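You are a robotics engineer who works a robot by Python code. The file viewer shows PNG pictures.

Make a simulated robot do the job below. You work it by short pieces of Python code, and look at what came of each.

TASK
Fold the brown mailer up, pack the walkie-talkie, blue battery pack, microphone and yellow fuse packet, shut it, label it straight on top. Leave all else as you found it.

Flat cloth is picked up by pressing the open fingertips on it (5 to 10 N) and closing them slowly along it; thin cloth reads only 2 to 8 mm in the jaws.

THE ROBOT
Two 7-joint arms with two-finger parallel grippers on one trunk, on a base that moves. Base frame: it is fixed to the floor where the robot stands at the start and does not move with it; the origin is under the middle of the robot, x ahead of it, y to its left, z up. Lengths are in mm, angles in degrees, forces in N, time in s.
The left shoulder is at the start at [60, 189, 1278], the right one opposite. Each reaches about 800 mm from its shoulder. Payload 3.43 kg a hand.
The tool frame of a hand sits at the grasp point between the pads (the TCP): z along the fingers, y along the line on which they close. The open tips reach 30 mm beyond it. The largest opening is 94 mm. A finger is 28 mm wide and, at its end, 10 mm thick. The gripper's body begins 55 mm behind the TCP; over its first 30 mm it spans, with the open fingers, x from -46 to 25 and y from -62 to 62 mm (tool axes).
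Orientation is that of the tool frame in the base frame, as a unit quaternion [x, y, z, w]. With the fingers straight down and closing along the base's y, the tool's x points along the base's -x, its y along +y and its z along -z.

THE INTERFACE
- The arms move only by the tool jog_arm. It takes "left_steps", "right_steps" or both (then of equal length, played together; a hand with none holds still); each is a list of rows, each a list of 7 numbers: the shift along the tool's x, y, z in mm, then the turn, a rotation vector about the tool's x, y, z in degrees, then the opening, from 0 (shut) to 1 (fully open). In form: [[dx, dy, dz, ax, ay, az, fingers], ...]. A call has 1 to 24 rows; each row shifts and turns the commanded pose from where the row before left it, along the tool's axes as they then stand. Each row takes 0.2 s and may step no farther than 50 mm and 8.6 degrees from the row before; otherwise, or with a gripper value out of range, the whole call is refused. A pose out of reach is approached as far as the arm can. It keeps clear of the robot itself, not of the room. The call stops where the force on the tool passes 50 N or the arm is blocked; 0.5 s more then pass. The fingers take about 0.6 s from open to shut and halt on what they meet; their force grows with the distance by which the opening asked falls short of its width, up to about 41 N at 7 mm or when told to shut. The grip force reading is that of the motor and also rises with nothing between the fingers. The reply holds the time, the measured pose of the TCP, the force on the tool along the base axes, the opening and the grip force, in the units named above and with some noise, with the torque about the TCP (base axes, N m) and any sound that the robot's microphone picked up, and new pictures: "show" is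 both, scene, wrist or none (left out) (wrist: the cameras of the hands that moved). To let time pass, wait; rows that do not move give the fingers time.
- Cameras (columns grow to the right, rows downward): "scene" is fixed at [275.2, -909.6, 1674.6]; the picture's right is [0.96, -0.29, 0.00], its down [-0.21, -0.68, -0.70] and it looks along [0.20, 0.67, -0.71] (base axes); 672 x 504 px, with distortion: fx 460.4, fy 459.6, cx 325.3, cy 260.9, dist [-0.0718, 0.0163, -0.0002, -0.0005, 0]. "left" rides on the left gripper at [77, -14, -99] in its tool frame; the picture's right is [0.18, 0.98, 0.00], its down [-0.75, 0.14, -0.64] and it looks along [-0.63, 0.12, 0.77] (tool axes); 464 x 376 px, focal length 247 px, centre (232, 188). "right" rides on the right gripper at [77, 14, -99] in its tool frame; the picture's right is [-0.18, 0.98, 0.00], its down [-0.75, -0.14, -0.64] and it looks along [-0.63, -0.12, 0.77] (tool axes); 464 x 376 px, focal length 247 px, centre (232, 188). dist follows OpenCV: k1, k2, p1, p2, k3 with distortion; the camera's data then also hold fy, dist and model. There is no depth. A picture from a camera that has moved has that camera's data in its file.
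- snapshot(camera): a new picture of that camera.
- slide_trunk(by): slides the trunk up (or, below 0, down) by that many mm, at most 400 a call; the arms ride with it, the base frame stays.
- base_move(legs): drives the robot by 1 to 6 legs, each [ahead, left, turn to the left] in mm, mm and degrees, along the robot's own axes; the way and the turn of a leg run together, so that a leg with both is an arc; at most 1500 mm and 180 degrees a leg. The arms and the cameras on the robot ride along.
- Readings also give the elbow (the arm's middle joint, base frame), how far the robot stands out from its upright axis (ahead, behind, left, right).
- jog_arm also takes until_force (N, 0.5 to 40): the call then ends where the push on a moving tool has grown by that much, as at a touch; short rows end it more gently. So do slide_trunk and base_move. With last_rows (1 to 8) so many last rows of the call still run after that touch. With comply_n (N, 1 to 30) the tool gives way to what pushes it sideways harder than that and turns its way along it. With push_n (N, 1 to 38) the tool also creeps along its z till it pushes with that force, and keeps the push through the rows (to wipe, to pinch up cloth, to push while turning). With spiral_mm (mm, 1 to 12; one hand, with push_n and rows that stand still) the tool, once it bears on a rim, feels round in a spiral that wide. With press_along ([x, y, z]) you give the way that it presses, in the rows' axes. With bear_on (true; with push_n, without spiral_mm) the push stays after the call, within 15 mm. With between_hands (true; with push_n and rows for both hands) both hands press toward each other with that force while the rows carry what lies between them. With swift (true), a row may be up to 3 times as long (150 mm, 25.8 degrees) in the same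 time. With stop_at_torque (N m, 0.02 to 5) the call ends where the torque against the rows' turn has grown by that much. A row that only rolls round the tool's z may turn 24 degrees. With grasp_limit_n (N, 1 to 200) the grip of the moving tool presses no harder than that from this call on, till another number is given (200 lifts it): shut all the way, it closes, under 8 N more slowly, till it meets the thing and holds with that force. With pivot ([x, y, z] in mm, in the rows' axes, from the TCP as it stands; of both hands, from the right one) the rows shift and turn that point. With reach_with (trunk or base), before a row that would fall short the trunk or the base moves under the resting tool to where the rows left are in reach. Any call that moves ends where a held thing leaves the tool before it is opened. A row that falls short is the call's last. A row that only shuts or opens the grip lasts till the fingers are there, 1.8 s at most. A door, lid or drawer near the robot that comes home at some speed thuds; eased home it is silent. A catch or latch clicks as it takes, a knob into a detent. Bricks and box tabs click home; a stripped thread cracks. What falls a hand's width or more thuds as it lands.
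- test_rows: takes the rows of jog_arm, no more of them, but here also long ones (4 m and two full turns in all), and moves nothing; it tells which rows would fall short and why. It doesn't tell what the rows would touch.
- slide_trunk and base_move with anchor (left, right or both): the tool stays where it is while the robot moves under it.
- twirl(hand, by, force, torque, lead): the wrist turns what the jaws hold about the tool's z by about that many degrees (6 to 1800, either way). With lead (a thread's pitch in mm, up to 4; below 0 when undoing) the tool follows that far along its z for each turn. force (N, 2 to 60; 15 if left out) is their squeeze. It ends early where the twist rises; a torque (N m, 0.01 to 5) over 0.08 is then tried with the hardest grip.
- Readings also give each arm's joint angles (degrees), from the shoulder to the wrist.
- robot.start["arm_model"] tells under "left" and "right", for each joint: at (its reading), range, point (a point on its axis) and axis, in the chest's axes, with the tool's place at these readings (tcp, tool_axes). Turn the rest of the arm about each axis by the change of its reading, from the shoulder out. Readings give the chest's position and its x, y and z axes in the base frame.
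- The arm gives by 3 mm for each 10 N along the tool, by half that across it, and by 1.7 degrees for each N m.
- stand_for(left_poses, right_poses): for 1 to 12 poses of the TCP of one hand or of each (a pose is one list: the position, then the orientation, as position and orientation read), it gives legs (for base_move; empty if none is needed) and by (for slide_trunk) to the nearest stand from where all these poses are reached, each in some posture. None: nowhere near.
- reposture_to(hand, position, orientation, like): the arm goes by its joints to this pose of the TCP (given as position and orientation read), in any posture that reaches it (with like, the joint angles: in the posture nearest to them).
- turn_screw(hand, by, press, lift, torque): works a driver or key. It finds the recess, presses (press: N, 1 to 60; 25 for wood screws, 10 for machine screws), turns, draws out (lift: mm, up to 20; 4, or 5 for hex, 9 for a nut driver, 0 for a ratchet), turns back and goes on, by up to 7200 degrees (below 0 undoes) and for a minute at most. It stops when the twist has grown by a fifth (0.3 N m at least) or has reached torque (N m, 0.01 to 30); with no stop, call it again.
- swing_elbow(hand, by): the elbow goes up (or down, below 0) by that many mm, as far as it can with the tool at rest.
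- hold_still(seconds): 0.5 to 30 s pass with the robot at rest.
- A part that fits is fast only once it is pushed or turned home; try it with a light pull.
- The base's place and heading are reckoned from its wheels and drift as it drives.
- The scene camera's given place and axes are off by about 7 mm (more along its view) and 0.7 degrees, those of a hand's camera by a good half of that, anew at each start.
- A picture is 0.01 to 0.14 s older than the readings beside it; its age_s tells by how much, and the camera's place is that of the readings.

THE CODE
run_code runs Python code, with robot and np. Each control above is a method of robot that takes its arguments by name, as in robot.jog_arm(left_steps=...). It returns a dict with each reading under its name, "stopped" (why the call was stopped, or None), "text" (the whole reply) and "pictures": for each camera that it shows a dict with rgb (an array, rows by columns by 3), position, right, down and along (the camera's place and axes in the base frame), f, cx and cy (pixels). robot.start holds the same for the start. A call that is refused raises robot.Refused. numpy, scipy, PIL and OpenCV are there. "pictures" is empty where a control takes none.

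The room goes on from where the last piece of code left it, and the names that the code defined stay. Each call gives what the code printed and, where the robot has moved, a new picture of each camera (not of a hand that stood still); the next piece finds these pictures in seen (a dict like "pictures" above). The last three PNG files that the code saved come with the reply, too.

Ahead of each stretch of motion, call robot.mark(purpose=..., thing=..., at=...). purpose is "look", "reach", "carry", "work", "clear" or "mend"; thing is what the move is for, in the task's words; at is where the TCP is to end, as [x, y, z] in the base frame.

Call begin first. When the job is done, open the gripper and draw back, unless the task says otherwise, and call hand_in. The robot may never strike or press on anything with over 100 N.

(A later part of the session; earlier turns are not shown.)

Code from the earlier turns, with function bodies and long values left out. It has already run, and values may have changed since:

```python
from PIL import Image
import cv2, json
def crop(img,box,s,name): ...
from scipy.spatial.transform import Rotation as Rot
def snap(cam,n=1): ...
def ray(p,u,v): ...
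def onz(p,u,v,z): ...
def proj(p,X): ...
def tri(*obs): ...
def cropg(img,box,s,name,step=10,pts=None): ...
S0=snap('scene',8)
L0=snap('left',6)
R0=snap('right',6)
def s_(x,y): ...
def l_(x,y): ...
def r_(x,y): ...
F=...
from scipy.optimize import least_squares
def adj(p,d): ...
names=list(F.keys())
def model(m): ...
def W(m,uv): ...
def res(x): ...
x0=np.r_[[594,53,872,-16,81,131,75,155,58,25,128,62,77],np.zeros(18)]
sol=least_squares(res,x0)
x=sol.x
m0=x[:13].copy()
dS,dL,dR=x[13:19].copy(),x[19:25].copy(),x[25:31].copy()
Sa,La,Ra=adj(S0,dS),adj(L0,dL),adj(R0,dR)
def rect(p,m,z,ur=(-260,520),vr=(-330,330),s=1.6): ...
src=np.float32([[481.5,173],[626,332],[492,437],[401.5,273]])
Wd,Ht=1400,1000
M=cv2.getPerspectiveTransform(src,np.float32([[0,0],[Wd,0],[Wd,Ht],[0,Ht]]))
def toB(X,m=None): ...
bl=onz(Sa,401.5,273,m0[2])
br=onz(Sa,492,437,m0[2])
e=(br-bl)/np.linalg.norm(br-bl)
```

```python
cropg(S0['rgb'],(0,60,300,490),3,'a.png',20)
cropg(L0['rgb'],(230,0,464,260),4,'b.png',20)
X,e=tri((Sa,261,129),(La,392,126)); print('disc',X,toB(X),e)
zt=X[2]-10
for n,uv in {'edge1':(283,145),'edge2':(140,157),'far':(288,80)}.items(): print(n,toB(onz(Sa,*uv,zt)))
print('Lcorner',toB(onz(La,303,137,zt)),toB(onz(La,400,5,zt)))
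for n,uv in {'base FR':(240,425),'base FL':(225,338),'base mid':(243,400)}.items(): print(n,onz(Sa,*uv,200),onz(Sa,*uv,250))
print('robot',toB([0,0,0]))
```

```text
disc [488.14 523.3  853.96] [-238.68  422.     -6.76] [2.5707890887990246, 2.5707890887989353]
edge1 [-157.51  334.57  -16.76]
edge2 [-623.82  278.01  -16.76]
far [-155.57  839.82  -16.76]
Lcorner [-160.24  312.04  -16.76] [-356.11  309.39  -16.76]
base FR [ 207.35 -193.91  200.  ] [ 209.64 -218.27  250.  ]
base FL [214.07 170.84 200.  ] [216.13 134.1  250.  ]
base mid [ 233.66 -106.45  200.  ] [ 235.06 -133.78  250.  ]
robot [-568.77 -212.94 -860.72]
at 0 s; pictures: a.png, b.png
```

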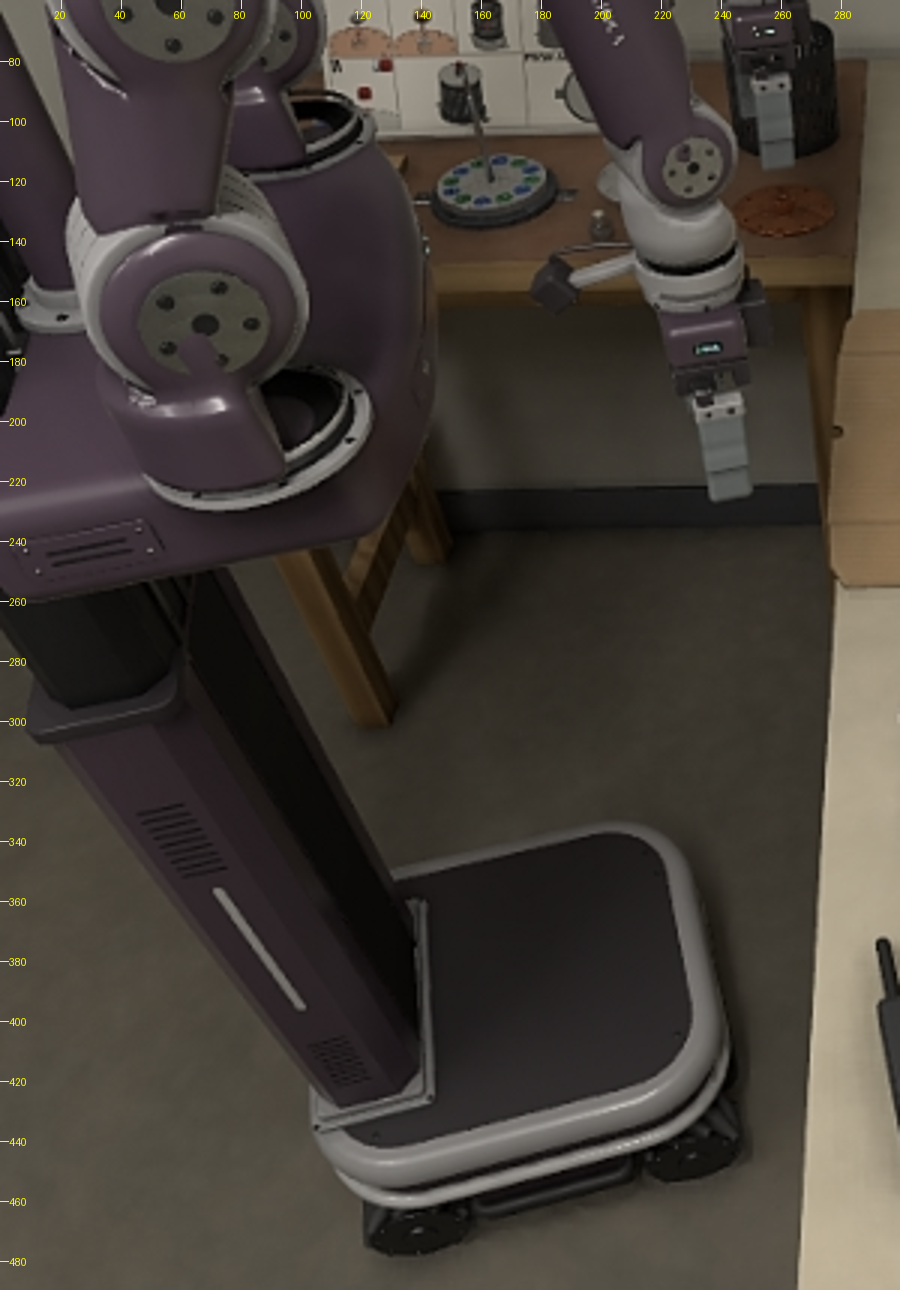

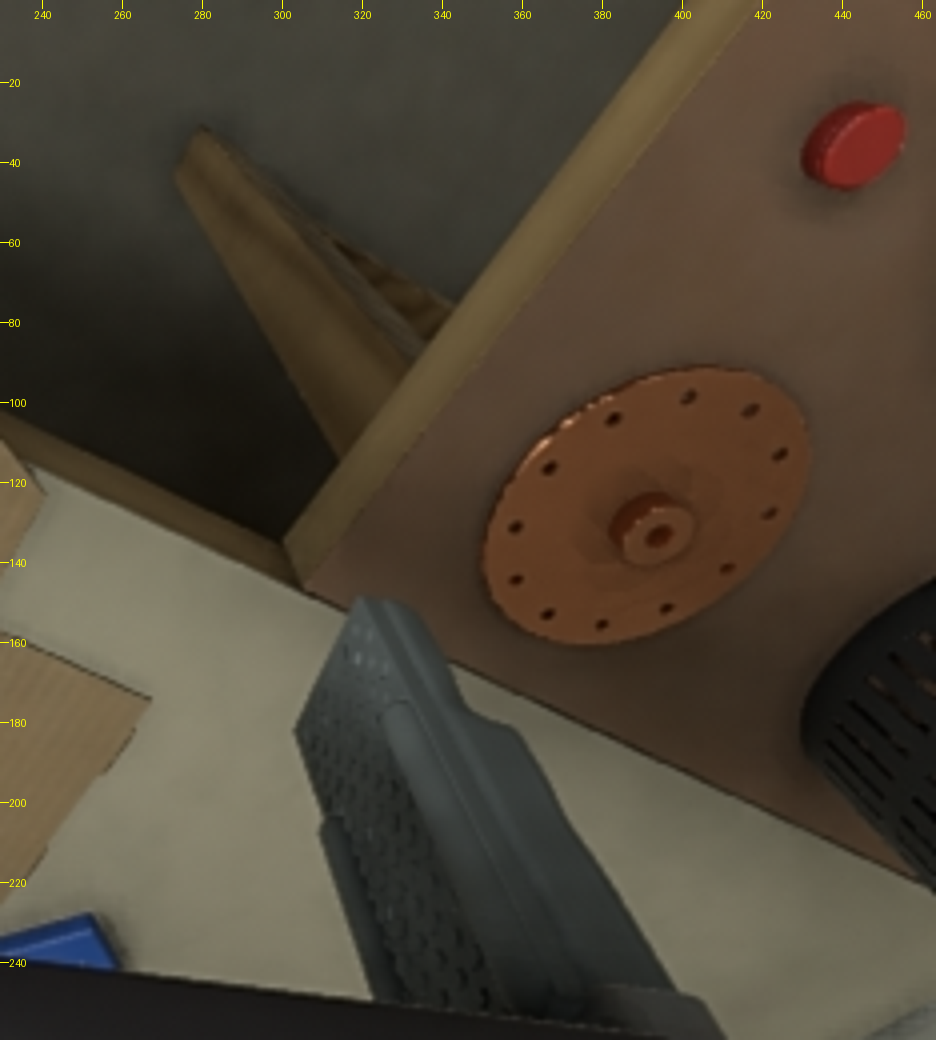

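```python
AM=robot.start['arm_model']
def fk(hand,q):
    a=AM[hand]; R=np.eye(3); t=np.zeros(3); pts=[]; axs=[]
    for i in range(7):
        p=np.array(a['point'][i]); ax=np.array(a['axis'][i]); ax=ax/np.linalg.norm(ax)
        pts.append(R@p+t); axs.append(R@ax)
        Ri=Rot.from_rotvec(ax*np.radians(q[i]-a['at'][i])).as_matrix()
        t=t+R@(p-Ri@p); R=R@Ri
    return R@np.array(a['tcp'])+t, R@np.array(a['tool_axes']).T, np.array(pts), np.array(axs)
def ik(hand,p,Rm,q0,it=150):
    lo,hi=np.array(AM[hand]['range']).T; q=np.array(q0,float)
    for k in range(it):
        pp,RR,pts,axs=fk(hand,q)
        e=np.r_[(p-pp)/300,Rot.from_matrix(Rm@RR.T).as_rotvec()]
        if np.linalg.norm(e)<3e-4: break
        J=np.vstack([np.cross(axs,pp-pts).T/300,axs.T]); w=np.ones(7)
        for _ in range(3):
            Jw=J*w; dq=w*(Jw.T@np.linalg.solve(Jw@Jw.T+1e-3*np.eye(6),e))
            bad=((q<=lo+1.01)&(dq<0))|((q>=hi-1.01)&(dq>0))
            if not bad.any(): break
            w[bad]=0
        dq=np.degrees(dq); m=np.abs(dq).max()
        if m>8: dq*=8/m
        q=np.clip(q+dq,lo+1,hi-1)
    return q,np.linalg.norm(e[:3])*300,np.degrees(np.linalg.norm(e[3:]))
def Rx(a): return Rot.from_euler('x',a,degrees=True).as_matrix()
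def Ry(a): return Rot.from_euler('y',a,degrees=True).as_matrix()
def Rz(a): return Rot.from_euler('z',a,degrees=True).as_matrix()
RD=np.diag([-1.,1,-1])
def ori(yaw=0,fwd=0,left=0):
    # hand down, turned by yaw about vertical; then fingers pointed forward (+u) by fwd and to the left (+v) by left
    return Rx(left)@Ry(-fwd)@Rz(yaw)@RD
print(ori(0,20,0)[:,2],ori(0,0,20)[:,2])
np.set_printoptions(precision=0)
for D in (420,450):
  print('D',D)
  for hand,tip,o in [('right',(-155,-40,-12),(0,25,0)),('right',(-40,-40,50),(0,25,0)),('right',(120,-215,0),(0,0,0)),('right',(120,-215,0),(90,0,0)),('right',(120,-215,0),(-90,0,0)),
                   ('right',(-95,-280,0),(0,0,0)),('right',(0,-125,0),(0,0,0)),('left',(10,60,0),(0,0,-20)),('left',(10,60,0),(0,15,-20)),('left',(120,215,0),(0,0,0))]:
    Rm=ori(*o); p=np.array(tip)-30*Rm[:,2]+[D,0,860-1278]
    q,ep,er=ik(hand,p,Rm,AM[hand]['at']); print(hand,tip,o,q,round(ep,1),round(er,1))
np.set_printoptions(precision=1)
```

```text
[ 0.34  0.   -0.94] [ 0.    0.34 -0.94]
D 420
right (-155, -40, -12) (0, 25, 0) [ -55.   18.   94.   69. -116.   24.  171.] 15.5 4.7
right (-40, -40, 50) (0, 25, 0) [ -34.    6.   94.   66. -115.   15.  147.] 0.1 0.0
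right (120, -215, 0) (0, 0, 0) [ 3. 71. 14. 63. -0. 32. -3.] 0.0 0.0
right (120, -215, 0) (90, 0, 0) [  3.  72.  14.  63.  -0.  32. -93.] 0.0 0.0
right (120, -215, 0) (-90, 0, 0) [ 3. 71. 14. 63. -0. 32. 87.] 0.1 0.0
right (-95, -280, 0) (0, 0, 0) [ 19.  45.  40. 100.   0.  -6. -19.] 0.0 0.0
right (0, -125, 0) (0, 0, 0) [-10.  54.  29.  88.  -0.   9.  10.] 0.0 0.0
left (10, 60, 0) (0, 0, -20) [ -7.  51.  42.  74.  63.  22. -53.] 0.0 0.0
left (10, 60, 0) (0, 15, -20) [ -9.  26.  92.  43.  89.  17. -74.] 0.0 0.0
left (120, 215, 0) (0, 0, 0) [ 3. 72. 14. 63.  0. 32. -3.] 0.0 0.0
D 450
right (-155, -40, -12) (0, 25, 0) [ -48.   19.   94.   66. -123.   23.  171.] 10.2 3.2
right (-40, -40, 50) (0, 25, 0) [ -31.    9.   94.   58. -101.   13.  130.] 0.0 0.0
right (120, -215, 0) (0, 0, 0) [ 3. 78.  9. 54. -0. 39. -3.] 0.0 0.0
right (120, -215, 0) (90, 0, 0) [  3.  78.   9.  54.  -0.  39. -93.] 0.0 0.0
right (120, -215, 0) (-90, 0, 0) [ 3. 78.  9. 54. -0. 39. 87.] 0.0 0.0
right (-95, -280, 0) (0, 0, 0) [ 17.  45.  41.  93.  -4.   0. -13.] 0.0 0.0
right (0, -125, 0) (0, 0, 0) [-9. 58. 25. 83. -0. 14.  9.] 0.0 0.0
left (10, 60, 0) (0, 0, -20) [ -7.  57.  33.  73.  55.  24. -45.] 0.1 0.0
left (10, 60, 0) (0, 15, -20) [ -8.  34.  80.  47.  85.  17. -71.] 0.0 0.0
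left (120, 215, 0) (0, 0, 0) [ 3. 78.  9. 54.  0. 39. -3.] 0.0 0.0
at 0 s; pictures: none, as the robot has not moved
```

```python
last=dict(robot.start)
def upd(r,show=True):
    global last
    last=r
    if show: status()
    return r
def pose(hand):
    return np.array(last[hand+'_position'],float),Rot.from_quat(last[hand+'_orientation']).as_matrix()
BF=m0[:4].copy()   # work frame: x,y,z(table),heading in the robot's reckoning
def B2W(p): return BF[:3]+Rz(BF[3])@np.array(p,float)
def W2B(p): return Rz(BF[3]).T@(np.array(p,float)-BF[:3])
def poseB(hand):
    p,R=pose(hand); return W2B(p),Rz(BF[3]).T@R
def status():
    r=last
    print('t',r.get('t'),'stopped',r.get('stopped'))
    for h in ('left','right'):
        if h+'_position' not in r: continue
        p,R=poseB(h)
        print(h,'tcp',p,'tip',p+30*R[:,2],'z',np.round(R[:,2],2).tolist(),'y',np.round(R[:,1],2).tolist(),'F',Rz(BF[3]).T@np.array(r[h+'_contact_force']),'w',r[h+'_gripper_width'],'gf',r[h+'_finger_force'],'q',np.round(r[h+'_joint angles']).astype(int).tolist())
    known=('t:','left_','right_','trunk travel','robot x','stands out','chest')
    for l in r['text'].split('\n'):
        if not l.startswith(known): print('  >',l)
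tgt=W(m0,(-440,-10)); th=m0[3]-0.2
d=Rz(-0.2)@np.array([tgt[0]+2.1,tgt[1]+1.2,0]); leg=Rz(-th/2)@d/np.sinc(np.radians(th/2)/np.pi)
print(tgt,leg,th)
robot.mark(purpose='reach',thing='brown mailer',at=B2W((10,50,33)).tolist())
r=upd(robot.base_move(legs=[[float(leg[0]),float(leg[1]),float(th)]]))
print(r['text'])
```

```text
[178.4 161.  860.7] [157.8 185.5   0. ] -15.739982387022062
t 2.2 stopped None
left tcp [ 10.4 246.5 243.3] tip [ 10.3 246.5 213.3] z [-0.0, -0.0, -1.0] y [0.01, 1.0, -0.0] F [-0.2 -0.1 -0.4] w 93.7 gf 0.1 q [11, 26, 17, 102, 0, 35, -11]
right tcp [-104.1 -135.   208.5] tip [-104.2 -135.   178.5] z [-0.0, -0.0, -1.0] y [0.01, 1.0, -0.0] F [0.6 0.2 0.7] w 94.0 gf 0.1 q [-14, 15, 27, 123, 0, 15, 14]
t: 2.2
left_position: [681.1, 287.5, 1104.0]
left_orientation: [0.138, 0.99, 0.0, -0.001]
left_contact_force: [-0.2, 0.0, -0.4]
left_ft_torque: [0.0, 0.02, 0.03]
left_gripper_width: 93.7
left_finger_force: 0.1
left_joint angles: [10.6, 26.0, 17.2, 101.7, 0.0, 35.1, -10.7]
left_elbow: [495.6, 302.0, 1511.8]
right_position: [468.6, -49.4, 1069.2]
right_orientation: [0.138, 0.99, 0.0, -0.002]
right_contact_force: [0.6, 0.0, 0.7]
right_ft_torque: [-0.04, -0.02, 0.01]
right_gripper_width: 94.0
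right_finger_force: 0.1
right_joint angles: [-14.4, 14.8, 26.8, 123.1, -0.1, 15.4, 14.5]
right_elbow: [359.9, -46.2, 1527.8]
trunk travel left (down, up): [-850.0, 140.0]
robot x, y, heading: [185.4, 153.9, -15.7]
stands out: [492.0, 264.0, 324.0, 267.0]
chest position: [187.2, 156.6, 1278.1]
chest axes: [[0.9618, -0.2736, -0.0025], [0.2736, 0.9618, -0.0013], [0.0028, 0.0006, 1.0]]
at 2 s; pictures: scene, right, left
```

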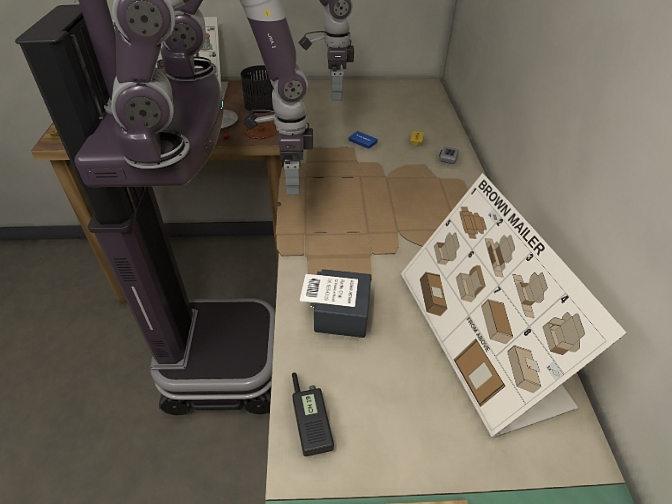

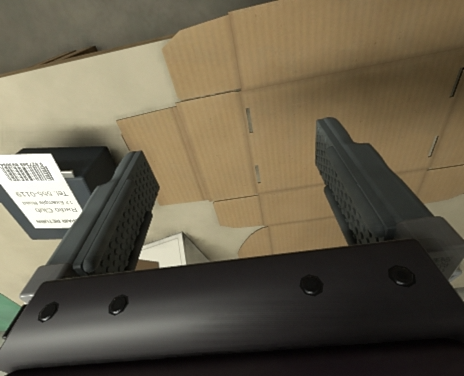

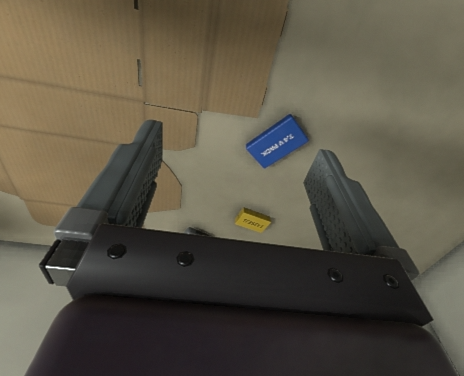

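```python
from scipy.spatial.transform import Slerp
LOG=[]
def shot(cam,n=4):
    p=snap(cam,n)
    p['cam']=cam
    if cam!='scene': p['tcp']=pose(cam)
    LOG.append(p); return p
S1=shot('scene',6);L1=shot('left');R1=shot('right')
def opening(hand): return float(np.clip(last[hand+'_gripper_width']/94,0,1))
GR={'left':1.0,'right':1.0}
def T(tip,R,g=None,off=(0,0,30)):
    # pose from a tool point (default: middle of the finger tips), in the work frame
    return (np.array(tip,float)-R@np.array(off,float),R,g)
def dense(hand,wps,step=40,ang=7.5,n=None,start=None,smooth=0):
    p0,R0_=start if start is not None else poseB(hand)
    ps=[p0];Rs=[R0_];gs=[GR[hand]];cost=[0]
    for w in wps:
        p,R,g=w[:3]; st=w[3] if len(w)>3 else step
        c=max(np.linalg.norm(p-ps[-1])/st,np.degrees(Rot.from_matrix(Rs[-1].T@R).magnitude())/ang,1e-3)
        ps.append(np.array(p));Rs.append(R);gs.append(gs[-1] if g is None else g);cost.append(cost[-1]+c)
    N=n or int(np.ceil(cost[-1]-1e-6)); cost=np.array(cost)
    ts=np.linspace(0,cost[-1],N+1)[1:]; ts[-1]=cost[-1]
    sl=Slerp(cost,Rot.from_matrix(np.array(Rs))); ps=np.array(ps)
    return [(np.array([np.interp(t,cost,ps[:,k]) for k in range(3)]),sl(t).as_matrix(),float(np.interp(t,cost,gs))) for t in ts]
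def torows(hand,seq,start=None):
    p,R=start if start is not None else poseB(hand); rows=[]
    for p2,R2,g in seq:
        rows.append([float(v) for v in np.r_[R.T@(p2-p),np.degrees(Rot.from_matrix(R.T@R2).as_rotvec()),np.clip(g,0,1)]]); p,R=p2,R2
    return rows
def plan(L=None,R=None,step=40,ang=7.5,hold=0):
    ws={h:w for h,w in (('left',L),('right',R)) if w}
    N=max(len(dense(h,w,step,ang)) for h,w in ws.items())
    out={}
    for h,w in ws.items():
        s=dense(h,w,step,ang,n=N); s+= [s[-1]]*hold; out[h]=torows(h,s)
    return out
def test(L=None,R=None,step=40,ang=7.5):
    pl=plan(L,R,step,ang); print({h:len(v) for h,v in pl.items()})
    r=robot.test_rows(**{h+'_steps':v[:24] for h,v in pl.items()}); print(r['text'])
def go(L=None,R=None,step=40,ang=7.5,hold=0,quiet=False,**kw):
    pl=plan(L,R,step,ang,hold); N=len(next(iter(pl.values())))
    k=int(np.ceil(N/24)); m=int(np.ceil(N/k))
    for i in range(0,N,m):
        r=robot.jog_arm(**{h+'_steps':v[i:i+m] for h,v in pl.items()},**kw)
        for h,v in pl.items(): GR[h]=v[i:i+m][-1][6]
        upd(r,False)
        if r['stopped']: break
    if not quiet or r['stopped']: status()
    return r
def mark(purpose,thing,at): robot.mark(purpose=purpose,thing=thing,at=[float(round(v,1)) for v in B2W(at)])
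Lw=[T((10,90,110),ori(),1),T((10,52,35),ori(),1)]
Rf=Rz(28)@ori(0,20,0)
Rw=[T((-170,-105,45),Rz(0)@ori(0,20,8),0)]
test(Lw,Rw)
for o in [(0,20,8),(0,20,0),(0,15,8),(0,25,12)]:
    print(o); test(None,[T((-170,-105,45),ori(*o),0),T((-162,-105,-15),ori(*o),0),T((-150,-105,40),ori(*o),0),T((-40,-105,45),ori(*o),0)])
```

```text
{'left': 7, 'right': 7}
right hand would fall short: row 7 (row 7: the arm would meet the robot's body; short by 17.0 mm and 2.0 degrees; the last pose is in reach with the trunk moved by 100.0 mm; with reach_with the robot looks for a place from which the rows are in reach)
(0, 20, 8)
{'right': 10}
right hand would fall short: row 4 (row 4: the arm would meet the robot's body; short by 13.0 mm and 2.0 degrees; another posture of the arm reaches the last pose; with reach_with the robot looks for a place from which the rows are in reach)
(0, 20, 0)
{'right': 10}
right hand would fall short: row 4, 5 (row 4: joint 3, 7 at its end (1 is at the shoulder); short by 19.0 mm and 3.0 degrees; another posture of the arm reaches the last pose; with reach_with the robot looks for a place from which the rows are in reach)
(0, 15, 8)
{'right': 10}
right hand would fall short: row 4, 5 (row 4: joint 2, 3, 5 at its end (1 is at the shoulder); short by 30.0 mm and 3.0 degrees; another posture of the arm reaches the last pose; with reach_with the robot looks for a place from which the rows are in reach)
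(0, 25, 12)
{'right': 10}
right hand would fall short: row 3, 4, 5 (row 3: joint 2, 5 at its end (1 is at the shoulder); short by 20.0 mm and 4.0 degrees; another posture of the arm reaches the last pose; with reach_with the robot looks for a place from which the rows are in reach)
at 2 s; pictures: scene
```

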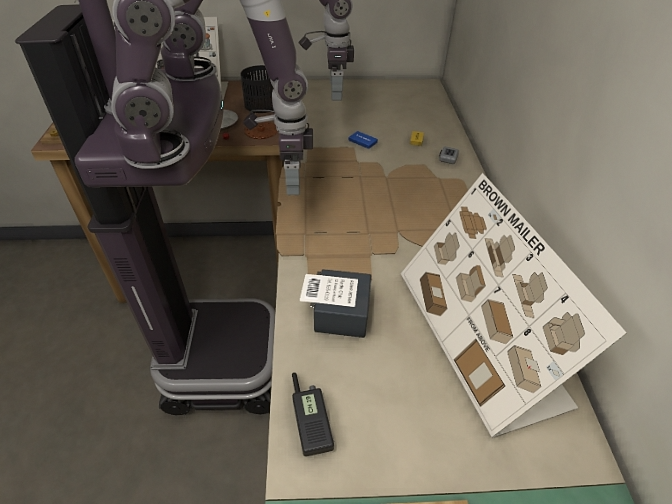

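```python
def PT(tip,R,g=1.0,side=+1):
    # pose from the inner tip edge of one finger (side: +1 the finger on the tool's +y)
    return T(tip,R,g,off=(0,side*47*g,30))
for yaw,side in ((90,1),(-90,-1)):
  for o in [(yaw,15,0),(yaw,15,8),(yaw,10,8)]:
    R_=ori(*o)
    print(o); test(None,[PT((-168,-90,40),R_,1,side),PT((-161,-90,-12),R_,1,side),PT((-155,-90,20),R_,1,side),PT((-60,-90,40),R_,1,side)])
```

```text
(90, 15, 0)
{'right': 17}
every row is in reach
(90, 15, 8)
{'right': 17}
right hand would fall short: row 10, 12, 14 (row 10: joint 3 at its end (1 is at the shoulder); short by 5.0 mm and 3.0 degrees; another posture of the arm reaches the last pose; with reach_with the robot looks for a place from which the rows are in reach)
(90, 10, 8)
{'right': 17}
every row is in reach
(-90, 15, 0)
{'right': 17}
every row is in reach
(-90, 15, 8)
{'right': 17}
right hand would fall short: row 13 (row 13: joint 3, 5 at its end (1 is at the shoulder); short by 10.0 mm and 2.0 degrees; another posture of the arm reaches the last pose; with reach_with the robot looks for a place from which the rows are in reach)
(-90, 10, 8)
{'right': 17}
every row is in reach
at 2 s; pictures: scene
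```

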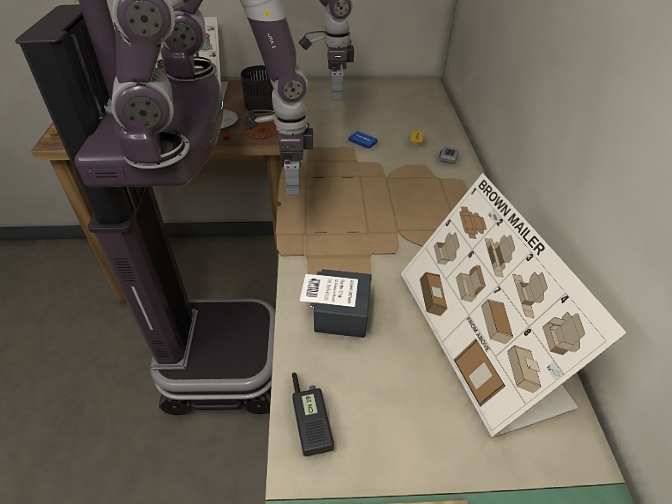

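```python
RF=ori(90,15,0)
Rw=[PT((-168,-90,40),RF,1,1)]
mark('reach','brown mailer',Rw[0][0])
go(Lw,Rw)
S2=shot('scene',6);L2=shot('left');R2=shot('right')
cropg(L2['rgb'],(0,0,464,300),3,'a.png',20)
cropg(R2['rgb'],(0,0,464,300),3,'b.png',20)
```

```text
t 6.0 stopped None
left tcp [ 9.3 49.  66.2] tip [ 9.2 49.  36.2] z [-0.0, -0.0, -1.0] y [-0.0, 1.0, -0.0] F [0.2 0.4 0. ] w 93.7 gf 0.1 q [-18, 53, 22, 88, 0, 17, 18]
right tcp [-132.   -91.5   81.8] tip [-124.3  -91.6   52.8] z [0.26, -0.0, -0.97] y [-0.97, 0.0, -0.26] F [ 0.8  0.1 -0.1] w 94.0 gf 0.1 q [-31, -6, 94, 83, -116, 9, 56]
  > left joints allow a turn about the tool's z of: [190.0, -150.0]
  > right joints allow a turn about the tool's z of: [120.0, -270.0]
at 6 s; pictures: scene, right, left, a.png, b.png
```

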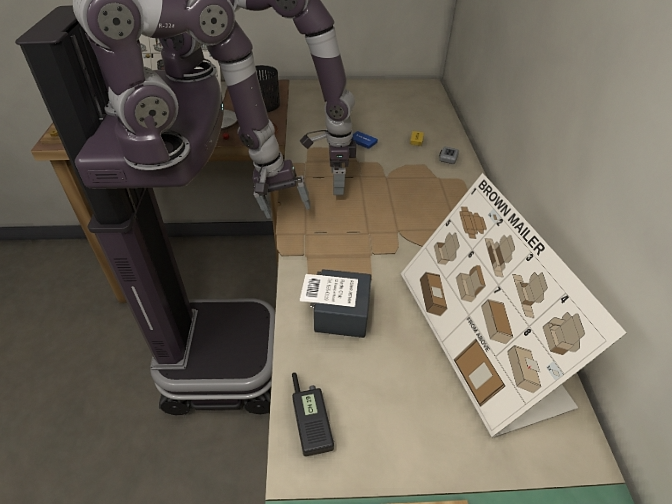

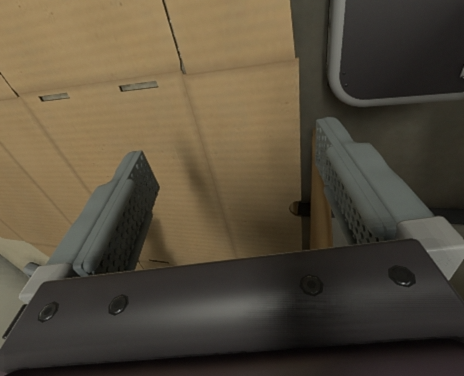

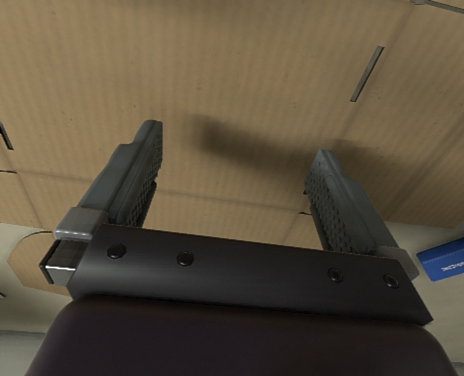

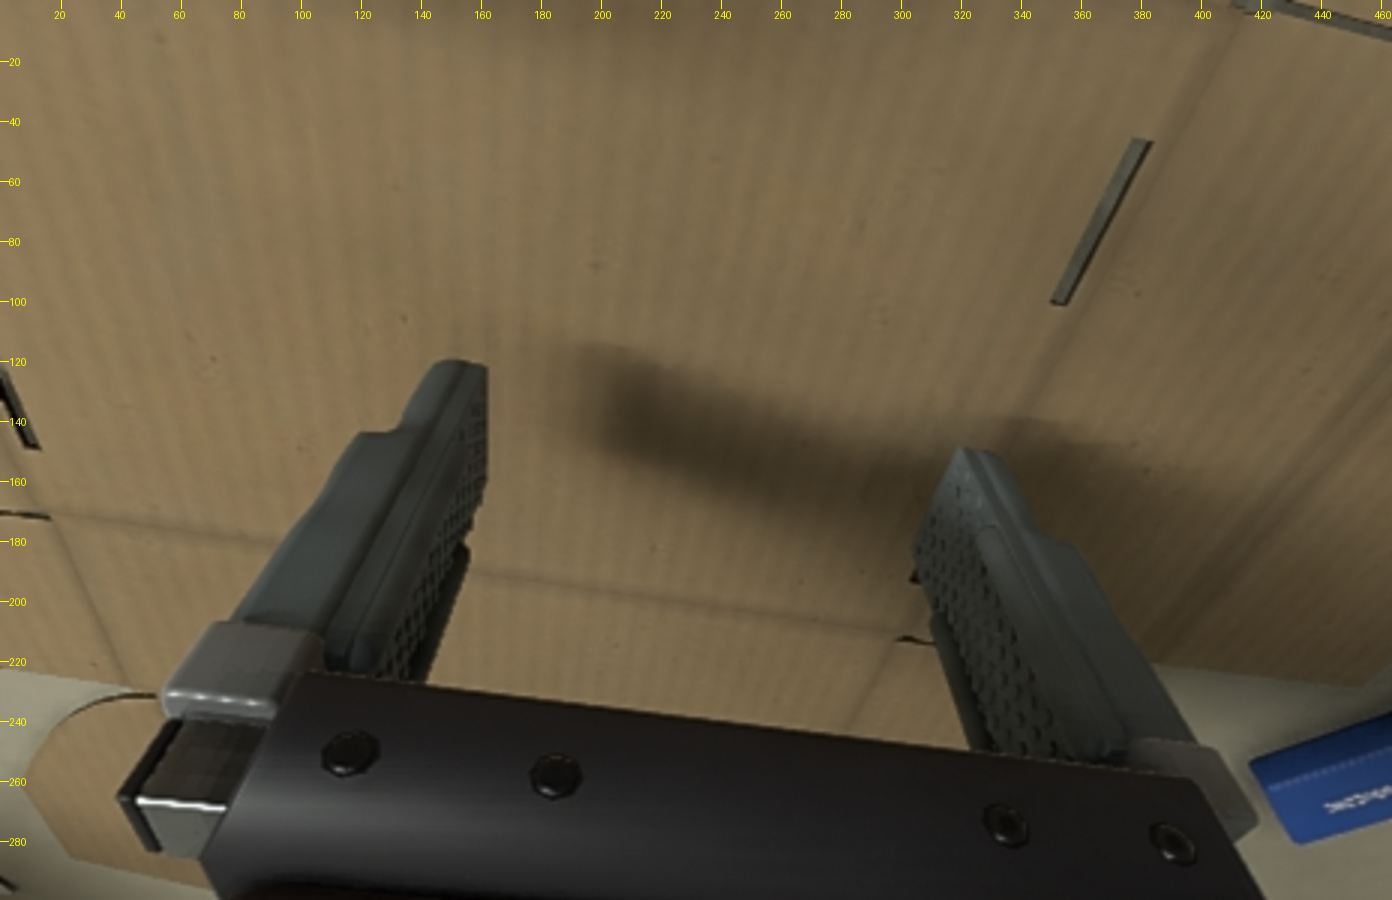

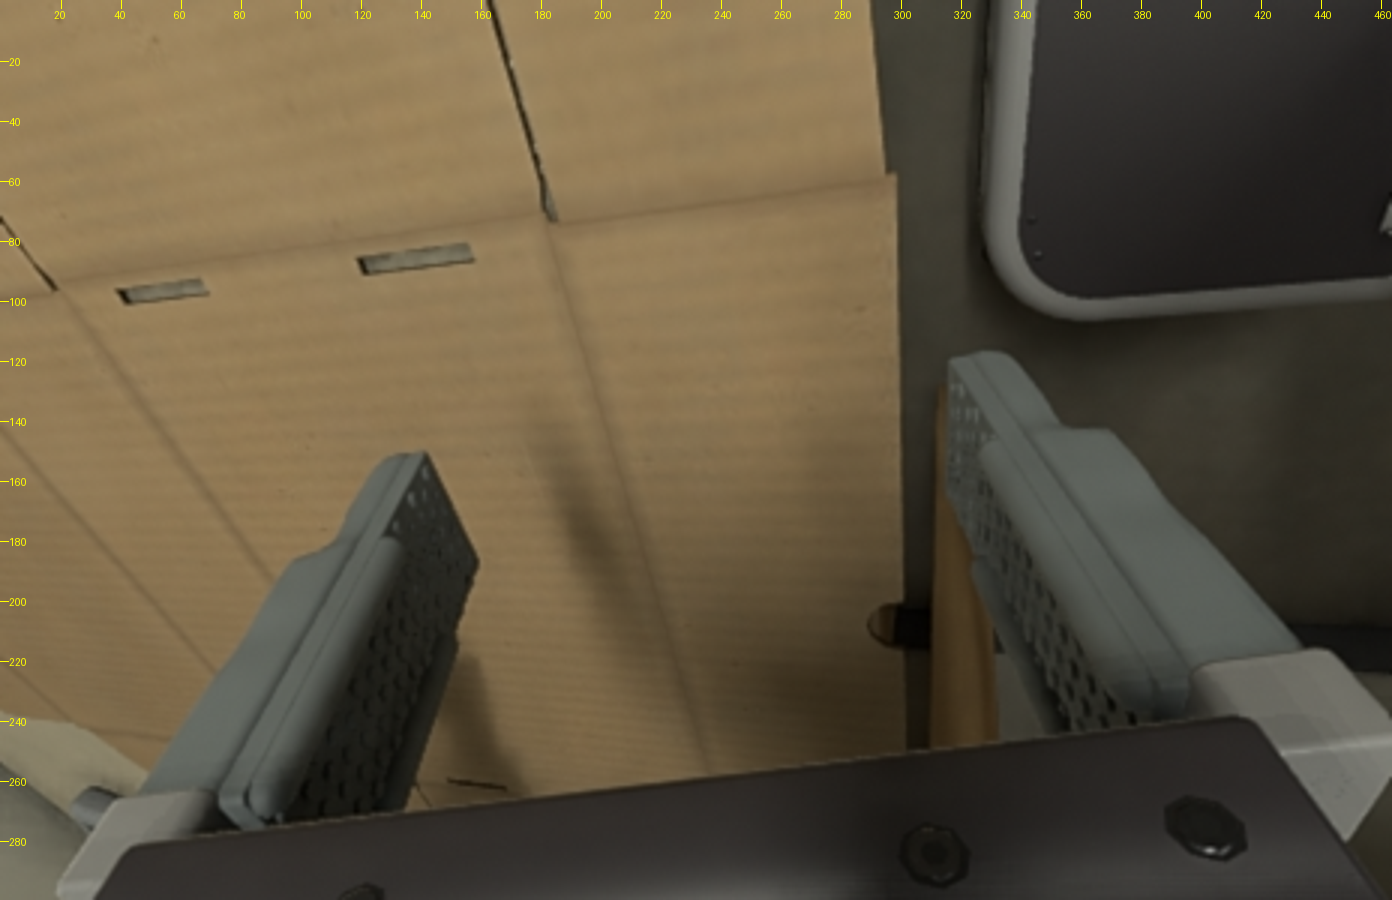

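```python
mark('work','brown mailer',(10,50,30))
r=go([T((10,50,-20),ori(),1)],step=5,until_force=4)
r=upd(robot.jog_arm(left_steps=[[0,0,0,0,0,0,1]]*6,push_n=18,bear_on=True))
print(r['left_ft_torque'])
L3=shot('left');R3=shot('right');S3=shot('scene',6)
```

```text
t 8.3 stopped stopped in row 9 (left hand): the force on the tool changed by as much as was asked; the commanded pose now lies on the row's line, as far along as the tool got
left tcp [10.3 52.3 31.6] tip [10.5 52.3  1.6] z [0.0, 0.0, -1.0] y [0.01, 1.0, 0.0] F [-0.6 -0.5 -0.4] w 93.7 gf 0.1 q [-18, 58, 23, 84, 0, 15, 18]
right tcp [-131.6  -91.5   82. ] tip [-123.9  -91.7   53. ] z [0.26, -0.01, -0.97] y [-0.97, 0.0, -0.26] F [-0.4  0.4 -0.2] w 94.0 gf 0.1 q [-31, -6, 94, 83, -116, 9, 56]
  > left joints allow a turn about the tool's z of: [190.0, -150.0]
  > stopped in row 9 (left hand): the force on the tool changed by as much as was asked; the commanded pose now lies on the row's line, as far along as the tool got
t 9.7 stopped None
left tcp [10.  52.2 31.5] tip [10.2 52.2  1.5] z [0.0, 0.0, -1.0] y [0.01, 1.0, 0.0] F [-1.5  2.6 18. ] w 93.7 gf 0.0 q [-18, 58, 22, 84, 0, 15, 18]
right tcp [-132.4  -91.4   83.5] tip [-124.6  -91.5   54.5] z [0.26, -0.0, -0.97] y [-0.97, 0.0, -0.26] F [-0.3  0.3  0.2] w 94.0 gf 0.1 q [-31, -6, 94, 83, -116, 9, 56]
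  > left joints allow a turn about the tool's z of: [190.0, -150.0]
[0.02, 0.16, 0.03]
at 10 s; pictures: scene, left
```

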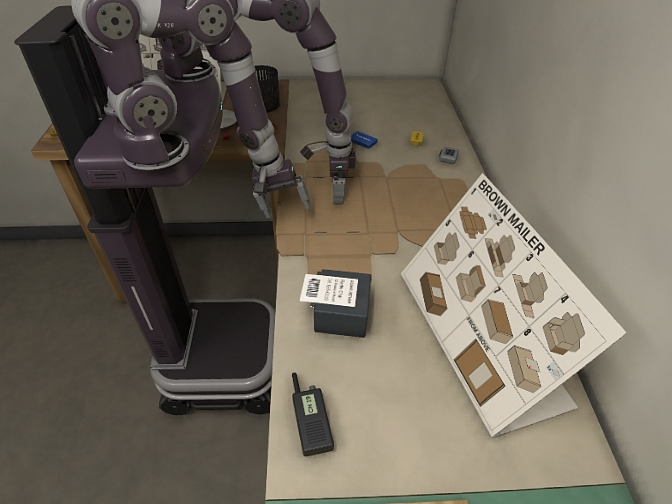

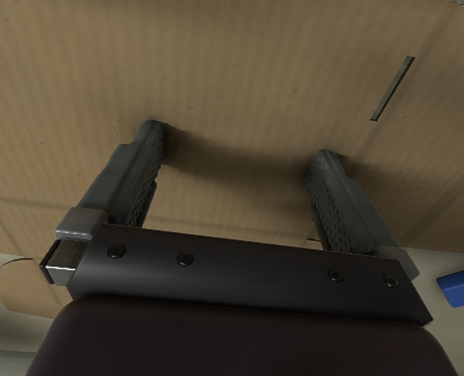

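```python
np.set_printoptions(precision=2)
for p in LOG:
    if p['cam']!='scene':
        t,R=p['tcp']; print(p['cam'],R.T@(p['position']-t),R.T@p['along'],R.T@p['right'])
cropg(R1['rgb'],(0,0,464,280),3,'a.png',20)
cropg(L1['rgb'],(0,0,464,280),3,'b.png',20)
cropg(R2['rgb'],(120,100,350,210),6,'c.png',10)
```

```text
left [  76.47  -15.16 -100.34] [-0.63  0.12  0.77] [0.18 0.98 0.  ]
right [ 77.5   14.83 -98.6 ] [-0.63 -0.12  0.77] [-0.18  0.98  0.  ]
left [ 78.66 -12.95 -99.18] [-0.63  0.12  0.77] [ 0.18  0.98 -0.  ]
right [ 77.33  14.75 -99.25] [-0.63 -0.12  0.77] [-0.18  0.98  0.  ]
left [  78.2   -14.91 -101.52] [-0.63  0.12  0.77] [0.18 0.98 0.  ]
right [ 76.73  15.68 -97.64] [-0.63 -0.12  0.77] [-0.18  0.98  0.  ]
at 10 s; pictures: a.png, b.png, c.png
```

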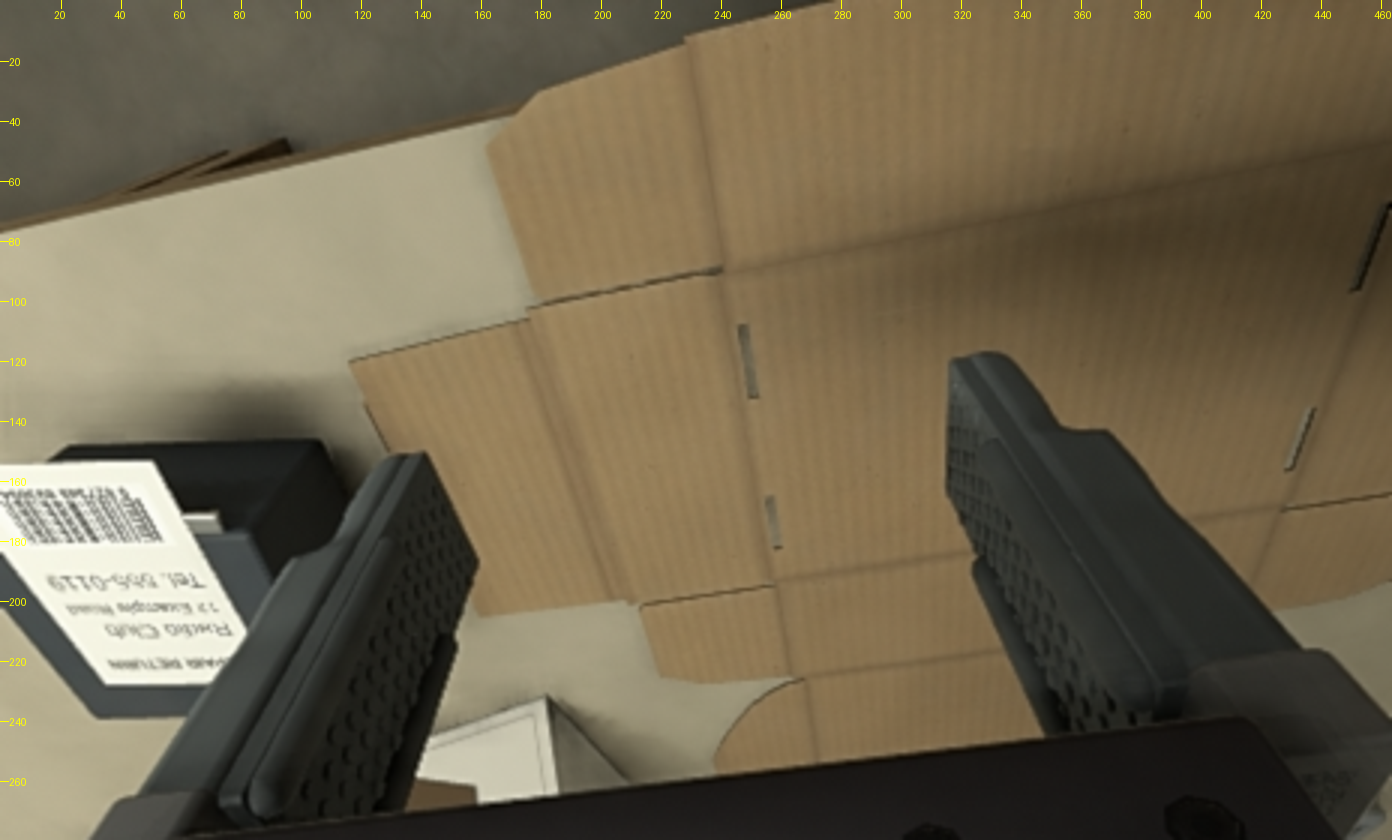

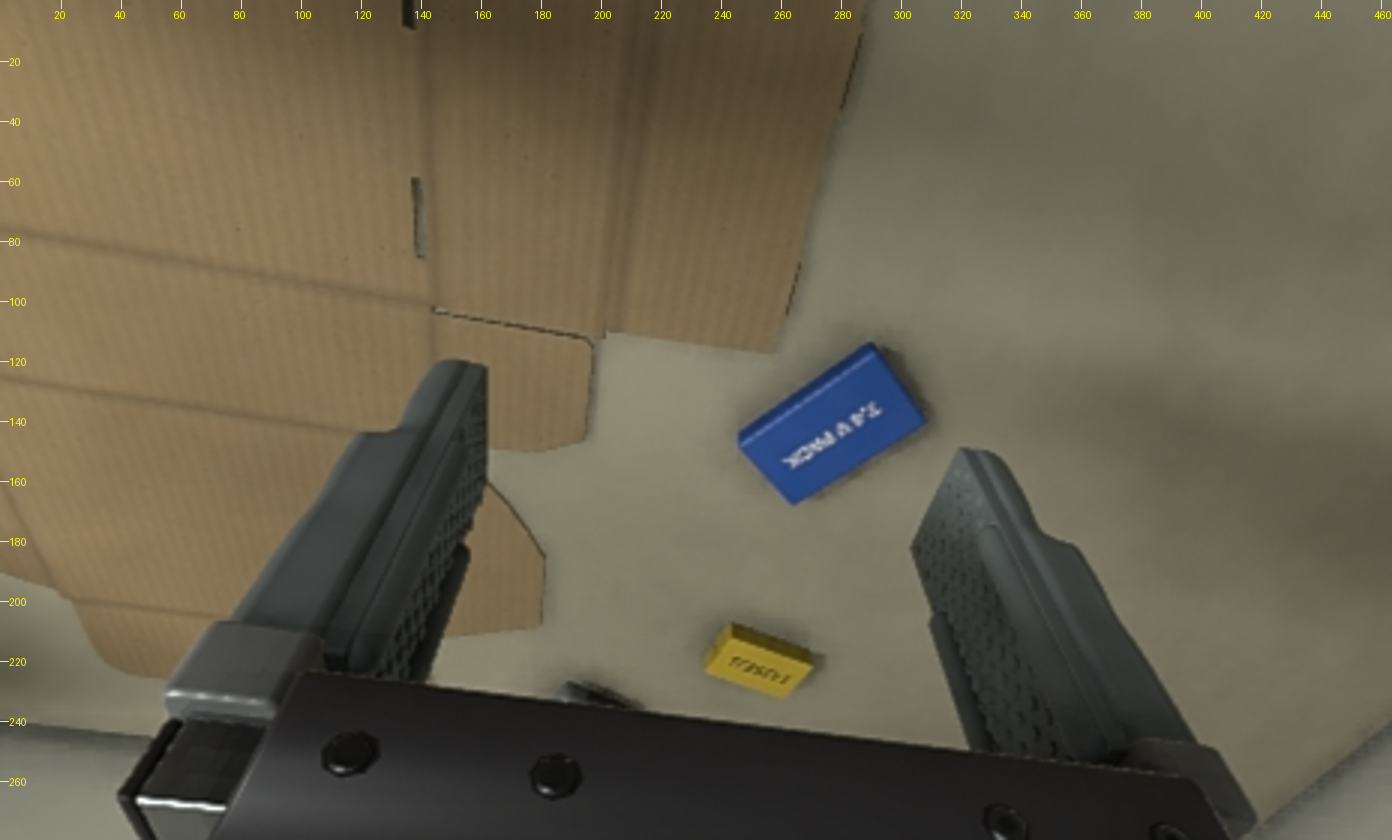

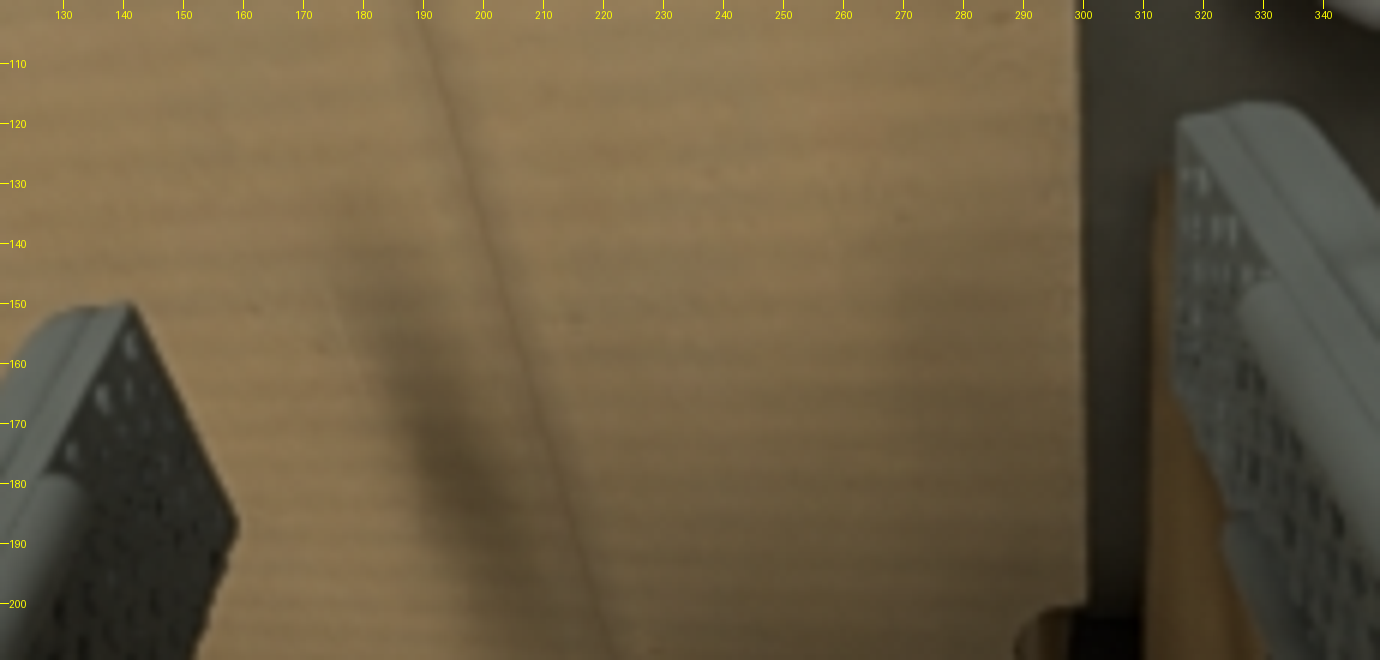

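```python
def c3(x,y): return (x/3-.5,y/3-.5)
OB={ # picture: {feature: pixel}
'R1':(R1,{'sRf0':c3(743,324),'sRf1':c3(753,398),'sRb1':c3(769,496),'sRb0':c3(778,548),'sLf0':c3(1391,203),'sLf1':c3(1355,291),'sLb1':c3(1312,409),'sLb0':c3(1289,470),
  'gFR':c3(722,269),'gBR':c3(774,585),'gBL':c3(1284,510),'cFR':c3(685,37),'farRf':c3(348,360),'farRb':c3(478,616),'lidR':c3(804,679)}),
'R2':(R2,{'sRf0':c3(473,252),'sRf1':c3(360,266),'sRb1':c3(206,287),'sRb0':c3(120,297),'gFR':c3(554,221),'gBR':c3(56,290),'cFR':c3(896,173),'notch':c3(868,624)}),
'L1':(L1,{'sLf1':c3(410,28),'sLb1':c3(415,177),'sLb0':c3(421,258),'gBL':c3(432,311),'farLb':c3(777,353)}),
'L2':(L2,{'sLf0':c3(1143,140),'sLf1':c3(1060,304),'sRb0':c3(33,448),'gBR':c3(49,517),'gBL':c3(896,638)}),
}
OB0={'L0':(L0,{'notch':l_(415,215)[1:],'gFL':l_(724,540)[1:],'gBL':l_(613,817)[1:],'farLf':l_(1071,698)[1:],'farLb':l_(922,904)[1:],'sLf0':l_(692,583)[1:],'sLf1':l_(671,645)[1:]}),
'R0':(R0,{'notch':r_(1088,127)[1:],'gFR':r_(771,224)[1:],'gBR':r_(706,433)[1:],'gFL':r_(1253,256)[1:],'sRf0':r_(769,262)[1:],'sRf1':r_(755,308)[1:],'sRb1':r_(733,375)[1:],'sRb0':r_(721,410)[1:]}),
'S0':(S0,{'notch':s_(96,503)[1:],'gFL':s_(239,347)[1:],'gFR':s_(238,688)[1:],'gBR':s_(628,683)[1:],'gBL':s_(573,338)[1:],'farLf':s_(256,168)[1:],'farLb':s_(538,166)[1:],
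 'sLf0':s_(288,345)[1:],'sLf1':s_(355,345)[1:],'sLb1':s_(462,344)[1:],'sLb0':s_(528,344)[1:],'sRf0':s_(297,675)[1:],'sRf1':s_(370,675)[1:],'sRb1':s_(491,674)[1:],'sRb0':s_(568,674)[1:]})}
def feat(g):
    ga,gv,s0,s1,sv,fe,cv,nd,fa,fv,lu,lv=g; d={'notch':(-nd,0),'cFR':(-fe,-cv),'lidR':(lu,-lv)}
    for S,sg in (('L',1),('R',-1)):
        for Fb,su in (('f',-1),('b',1)):
            d['s'+S+Fb+'0']=(su*s0,sg*sv);d['s'+S+Fb+'1']=(su*s1,sg*sv);d['g'+Fb.upper()+S]=(su*ga,sg*gv);d['far'+S+Fb]=(su*fa,sg*fv)
    return d
FING={'R':{(14,47):(315.7,119),(-14,47):(315,165),(14,-47):(141,150),(-14,-47):(159,187)},'L':{(14,-47):c3(486,367),(14,47):c3(962,448),(-14,47):c3(912,548)}}
def toolcam(side):
    p=R2 if side=='R' else L2; t,R=p['tcp']
    return {'position':np.array([77,14. if side=='R' else -14.,-99]),'right':R.T@p['right'],'down':R.T@p['down'],'along':R.T@p['along'],'f':p['f'],'cx':232.,'cy':188.}
def adj2(p,d):
    q=adj(p,d[:6]); q['cx']=p['cx']-.5;q['cy']=p['cy']-.5; return q
def res2(x,pr=False):
    g=x[:12];m1=x[12:16];m2=x[16:20];D={'L':x[20:26],'R':x[26:32],'S':x[32:38]};ex=x[38:56].reshape(6,3);fw=x[56];f=feat(g);r=[];i=0
    for obs,m in ((OB,m1),(OB0,m2)):
        for n,(p,fs) in obs.items():
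            q=adj2(p,D[n[0]])
            if n[0]!='S': q['position']=q['position']+ex[i]; i+=1
            for k,uv in fs.items():
                e=proj(q,W(m,f[k]))[0]-uv; r+=list(e/.5)
                if pr and np.abs(e).max()>.9: print(n,k,e)
    for s in 'LR':
        q=adj2(toolcam(s),D[s])
        for (a,b),uv in FING[s].items():
            e=proj(q,[a*fw/14,b,30])[0]-uv; r+=list(e/.8)
            if pr: print(s,a,b,e)
    r+=list(D['L']/[2.5,2.5,3,.4,.4,.4])+list(D['R']/[2.5,2.5,3,.4,.4,.4])+list(D['S']/[4,4,7,.6,.6,.6])+list(ex.ravel()/1.3)
    r+=[(m1[2]-862.2)/1,(m2[2]-m1[2])/1,(fw-14)/1]
    return np.array(r)
x0=np.r_[[84,126,60,27,122,160,126,150,77,291,161,118],m0[:4],m0[:4],np.zeros(36),14]
sol=least_squares(res2,x0,loss='soft_l1');x=sol.x;res2(x,True)
print('g',x[:12]);print('now',x[12:16],'start',x[16:20]);print('L',x[20:26],'R',x[26:32],'S',x[32:38]);print(x[38:56].reshape(6,3),x[56]); print(np.sqrt(np.mean(sol.fun**2)))
```

```text
L1 farLb [-1.43  0.66]
L2 gBL [1.52 0.2 ]
L0 notch [-1.26 -0.38]
L0 farLf [-0.02  1.26]
R0 notch [-1.27 -0.15]
L 14 -47 [ 0.59 -0.17]
L 14 47 [-0.38 -0.45]
L -14 47 [-0.21  0.42]
R 14 47 [0.13 0.33]
R -14 47 [-0.44 -1.67]
R 14 -47 [ 0.04 -0.04]
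R -14 -47 [0.32 0.44]
g [ 83.44 126.01  59.72  26.35 121.73 158.82 126.22 148.39  75.37 288.99 161.39 117.99]
now [605.    53.   860.67 -15.68] start [602.57  51.32 860.74 -15.62]
L [-4.59 -3.65 -3.7  -0.36 -0.18 -0.22] R [ 1.03 -4.45 10.55  0.33  0.19  0.32] S [-0.61  1.37  7.24 -0.44  0.33  0.09]
[[-1.11  0.84  1.17]
 [ 0.73 -0.39  0.5 ]
 [-0.09  0.1  -0.4 ]
 [ 0.3  -0.46  0.64]
 [-0.81 -0.4   2.76]
 [ 0.9   0.35 -1.89]] 13.587466977424585
0.8500520543331486
at 10 s; pictures: none, as the robot has not moved
```

```python
np.set_printoptions(precision=1)
DC={'left':x[20:26].copy(),'right':x[26:32].copy(),'scene':x[32:38].copy()}
BF=np.array([605,53,859,-15.68]); BFS=np.array([x[16],x[17],859,x[19]])   # same frame as the scene camera sees it
def snap(cam,n=1):
    global last
    acc=0;pos=0;rs=[]
    for i in range(n):
        r=robot.snapshot(camera=cam);p=r['pictures'][cam];acc=acc+p['rgb'].astype(float);pos=pos+np.array(p['position']);rs.append(r)
    p=dict(p);p['rgb']=np.clip(acc/n+.5,0,255).astype(np.uint8);p['position']=pos/n
    snap.rs=rs
    return p
def inB(p,cam):
    q=adj2(p,DC[cam]); f=BFS if cam=='scene' else BF; Rm=Rz(f[3]).T
    q['position']=Rm@(q['position']-f[:3])
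    for k in ('right','down','along'): q[k]=Rm@q[k]
    return q
def shot(cam,n=4):
    q=inB(snap(cam,n),cam); q['cam']=cam; LOG.append(q); return q
q=shot('right'); print(snap.rs[0].keys()); print([r.get('right_position') for r in snap.rs],[r['pictures']['right']['position'] for r in snap.rs])
mark('work','brown mailer front wall',PT((-63,-90,45),RF)[0])
path=[(-163,-11),(-156,-11)]
go(None,[PT((-163,-90,-11),RF)+(25,),PT((-155.5,-90,-11),RF)+(4,),PT((-154.2,-90,2),RF)+(7,),PT((-150.6,-90,14),RF)+(7,),PT((-144.4,-90,24),RF)+(7,)],hold=2)
```

```text
dict_keys(['stopped', 'text', 'taken', 'pictures'])
[None, None, None, None] [array([ 393.5,  -62.4, 1034.8]), array([ 393.5,  -62.4, 1034.8]), array([ 393.5,  -62.4, 1034.8]), array([ 393.5,  -62.4, 1034.8])]
t 12.2 stopped None
left tcp [10.3 50.4 33.2] tip [10.5 50.4  3.2] z [0.01, 0.0, -1.0] y [-0.0, 1.0, 0.0] F [ 0.2  0.5 18.2] w 93.7 gf 0.0 q [-18, 58, 24, 82, 0, 15, 18]
right tcp [-110.5  -92.    61.2] tip [-103.1  -92.3   32.1] z [0.25, -0.01, -0.97] y [-0.97, -0.01, -0.25] F [-7.8 -2.6 -3. ] w 94.0 gf 0.6 q [-28, 11, 84, 80, -138, 11, 76]
  > right joints allow a turn about the tool's z of: [130.0, -270.0]
at 12 s; pictures: scene, right
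```

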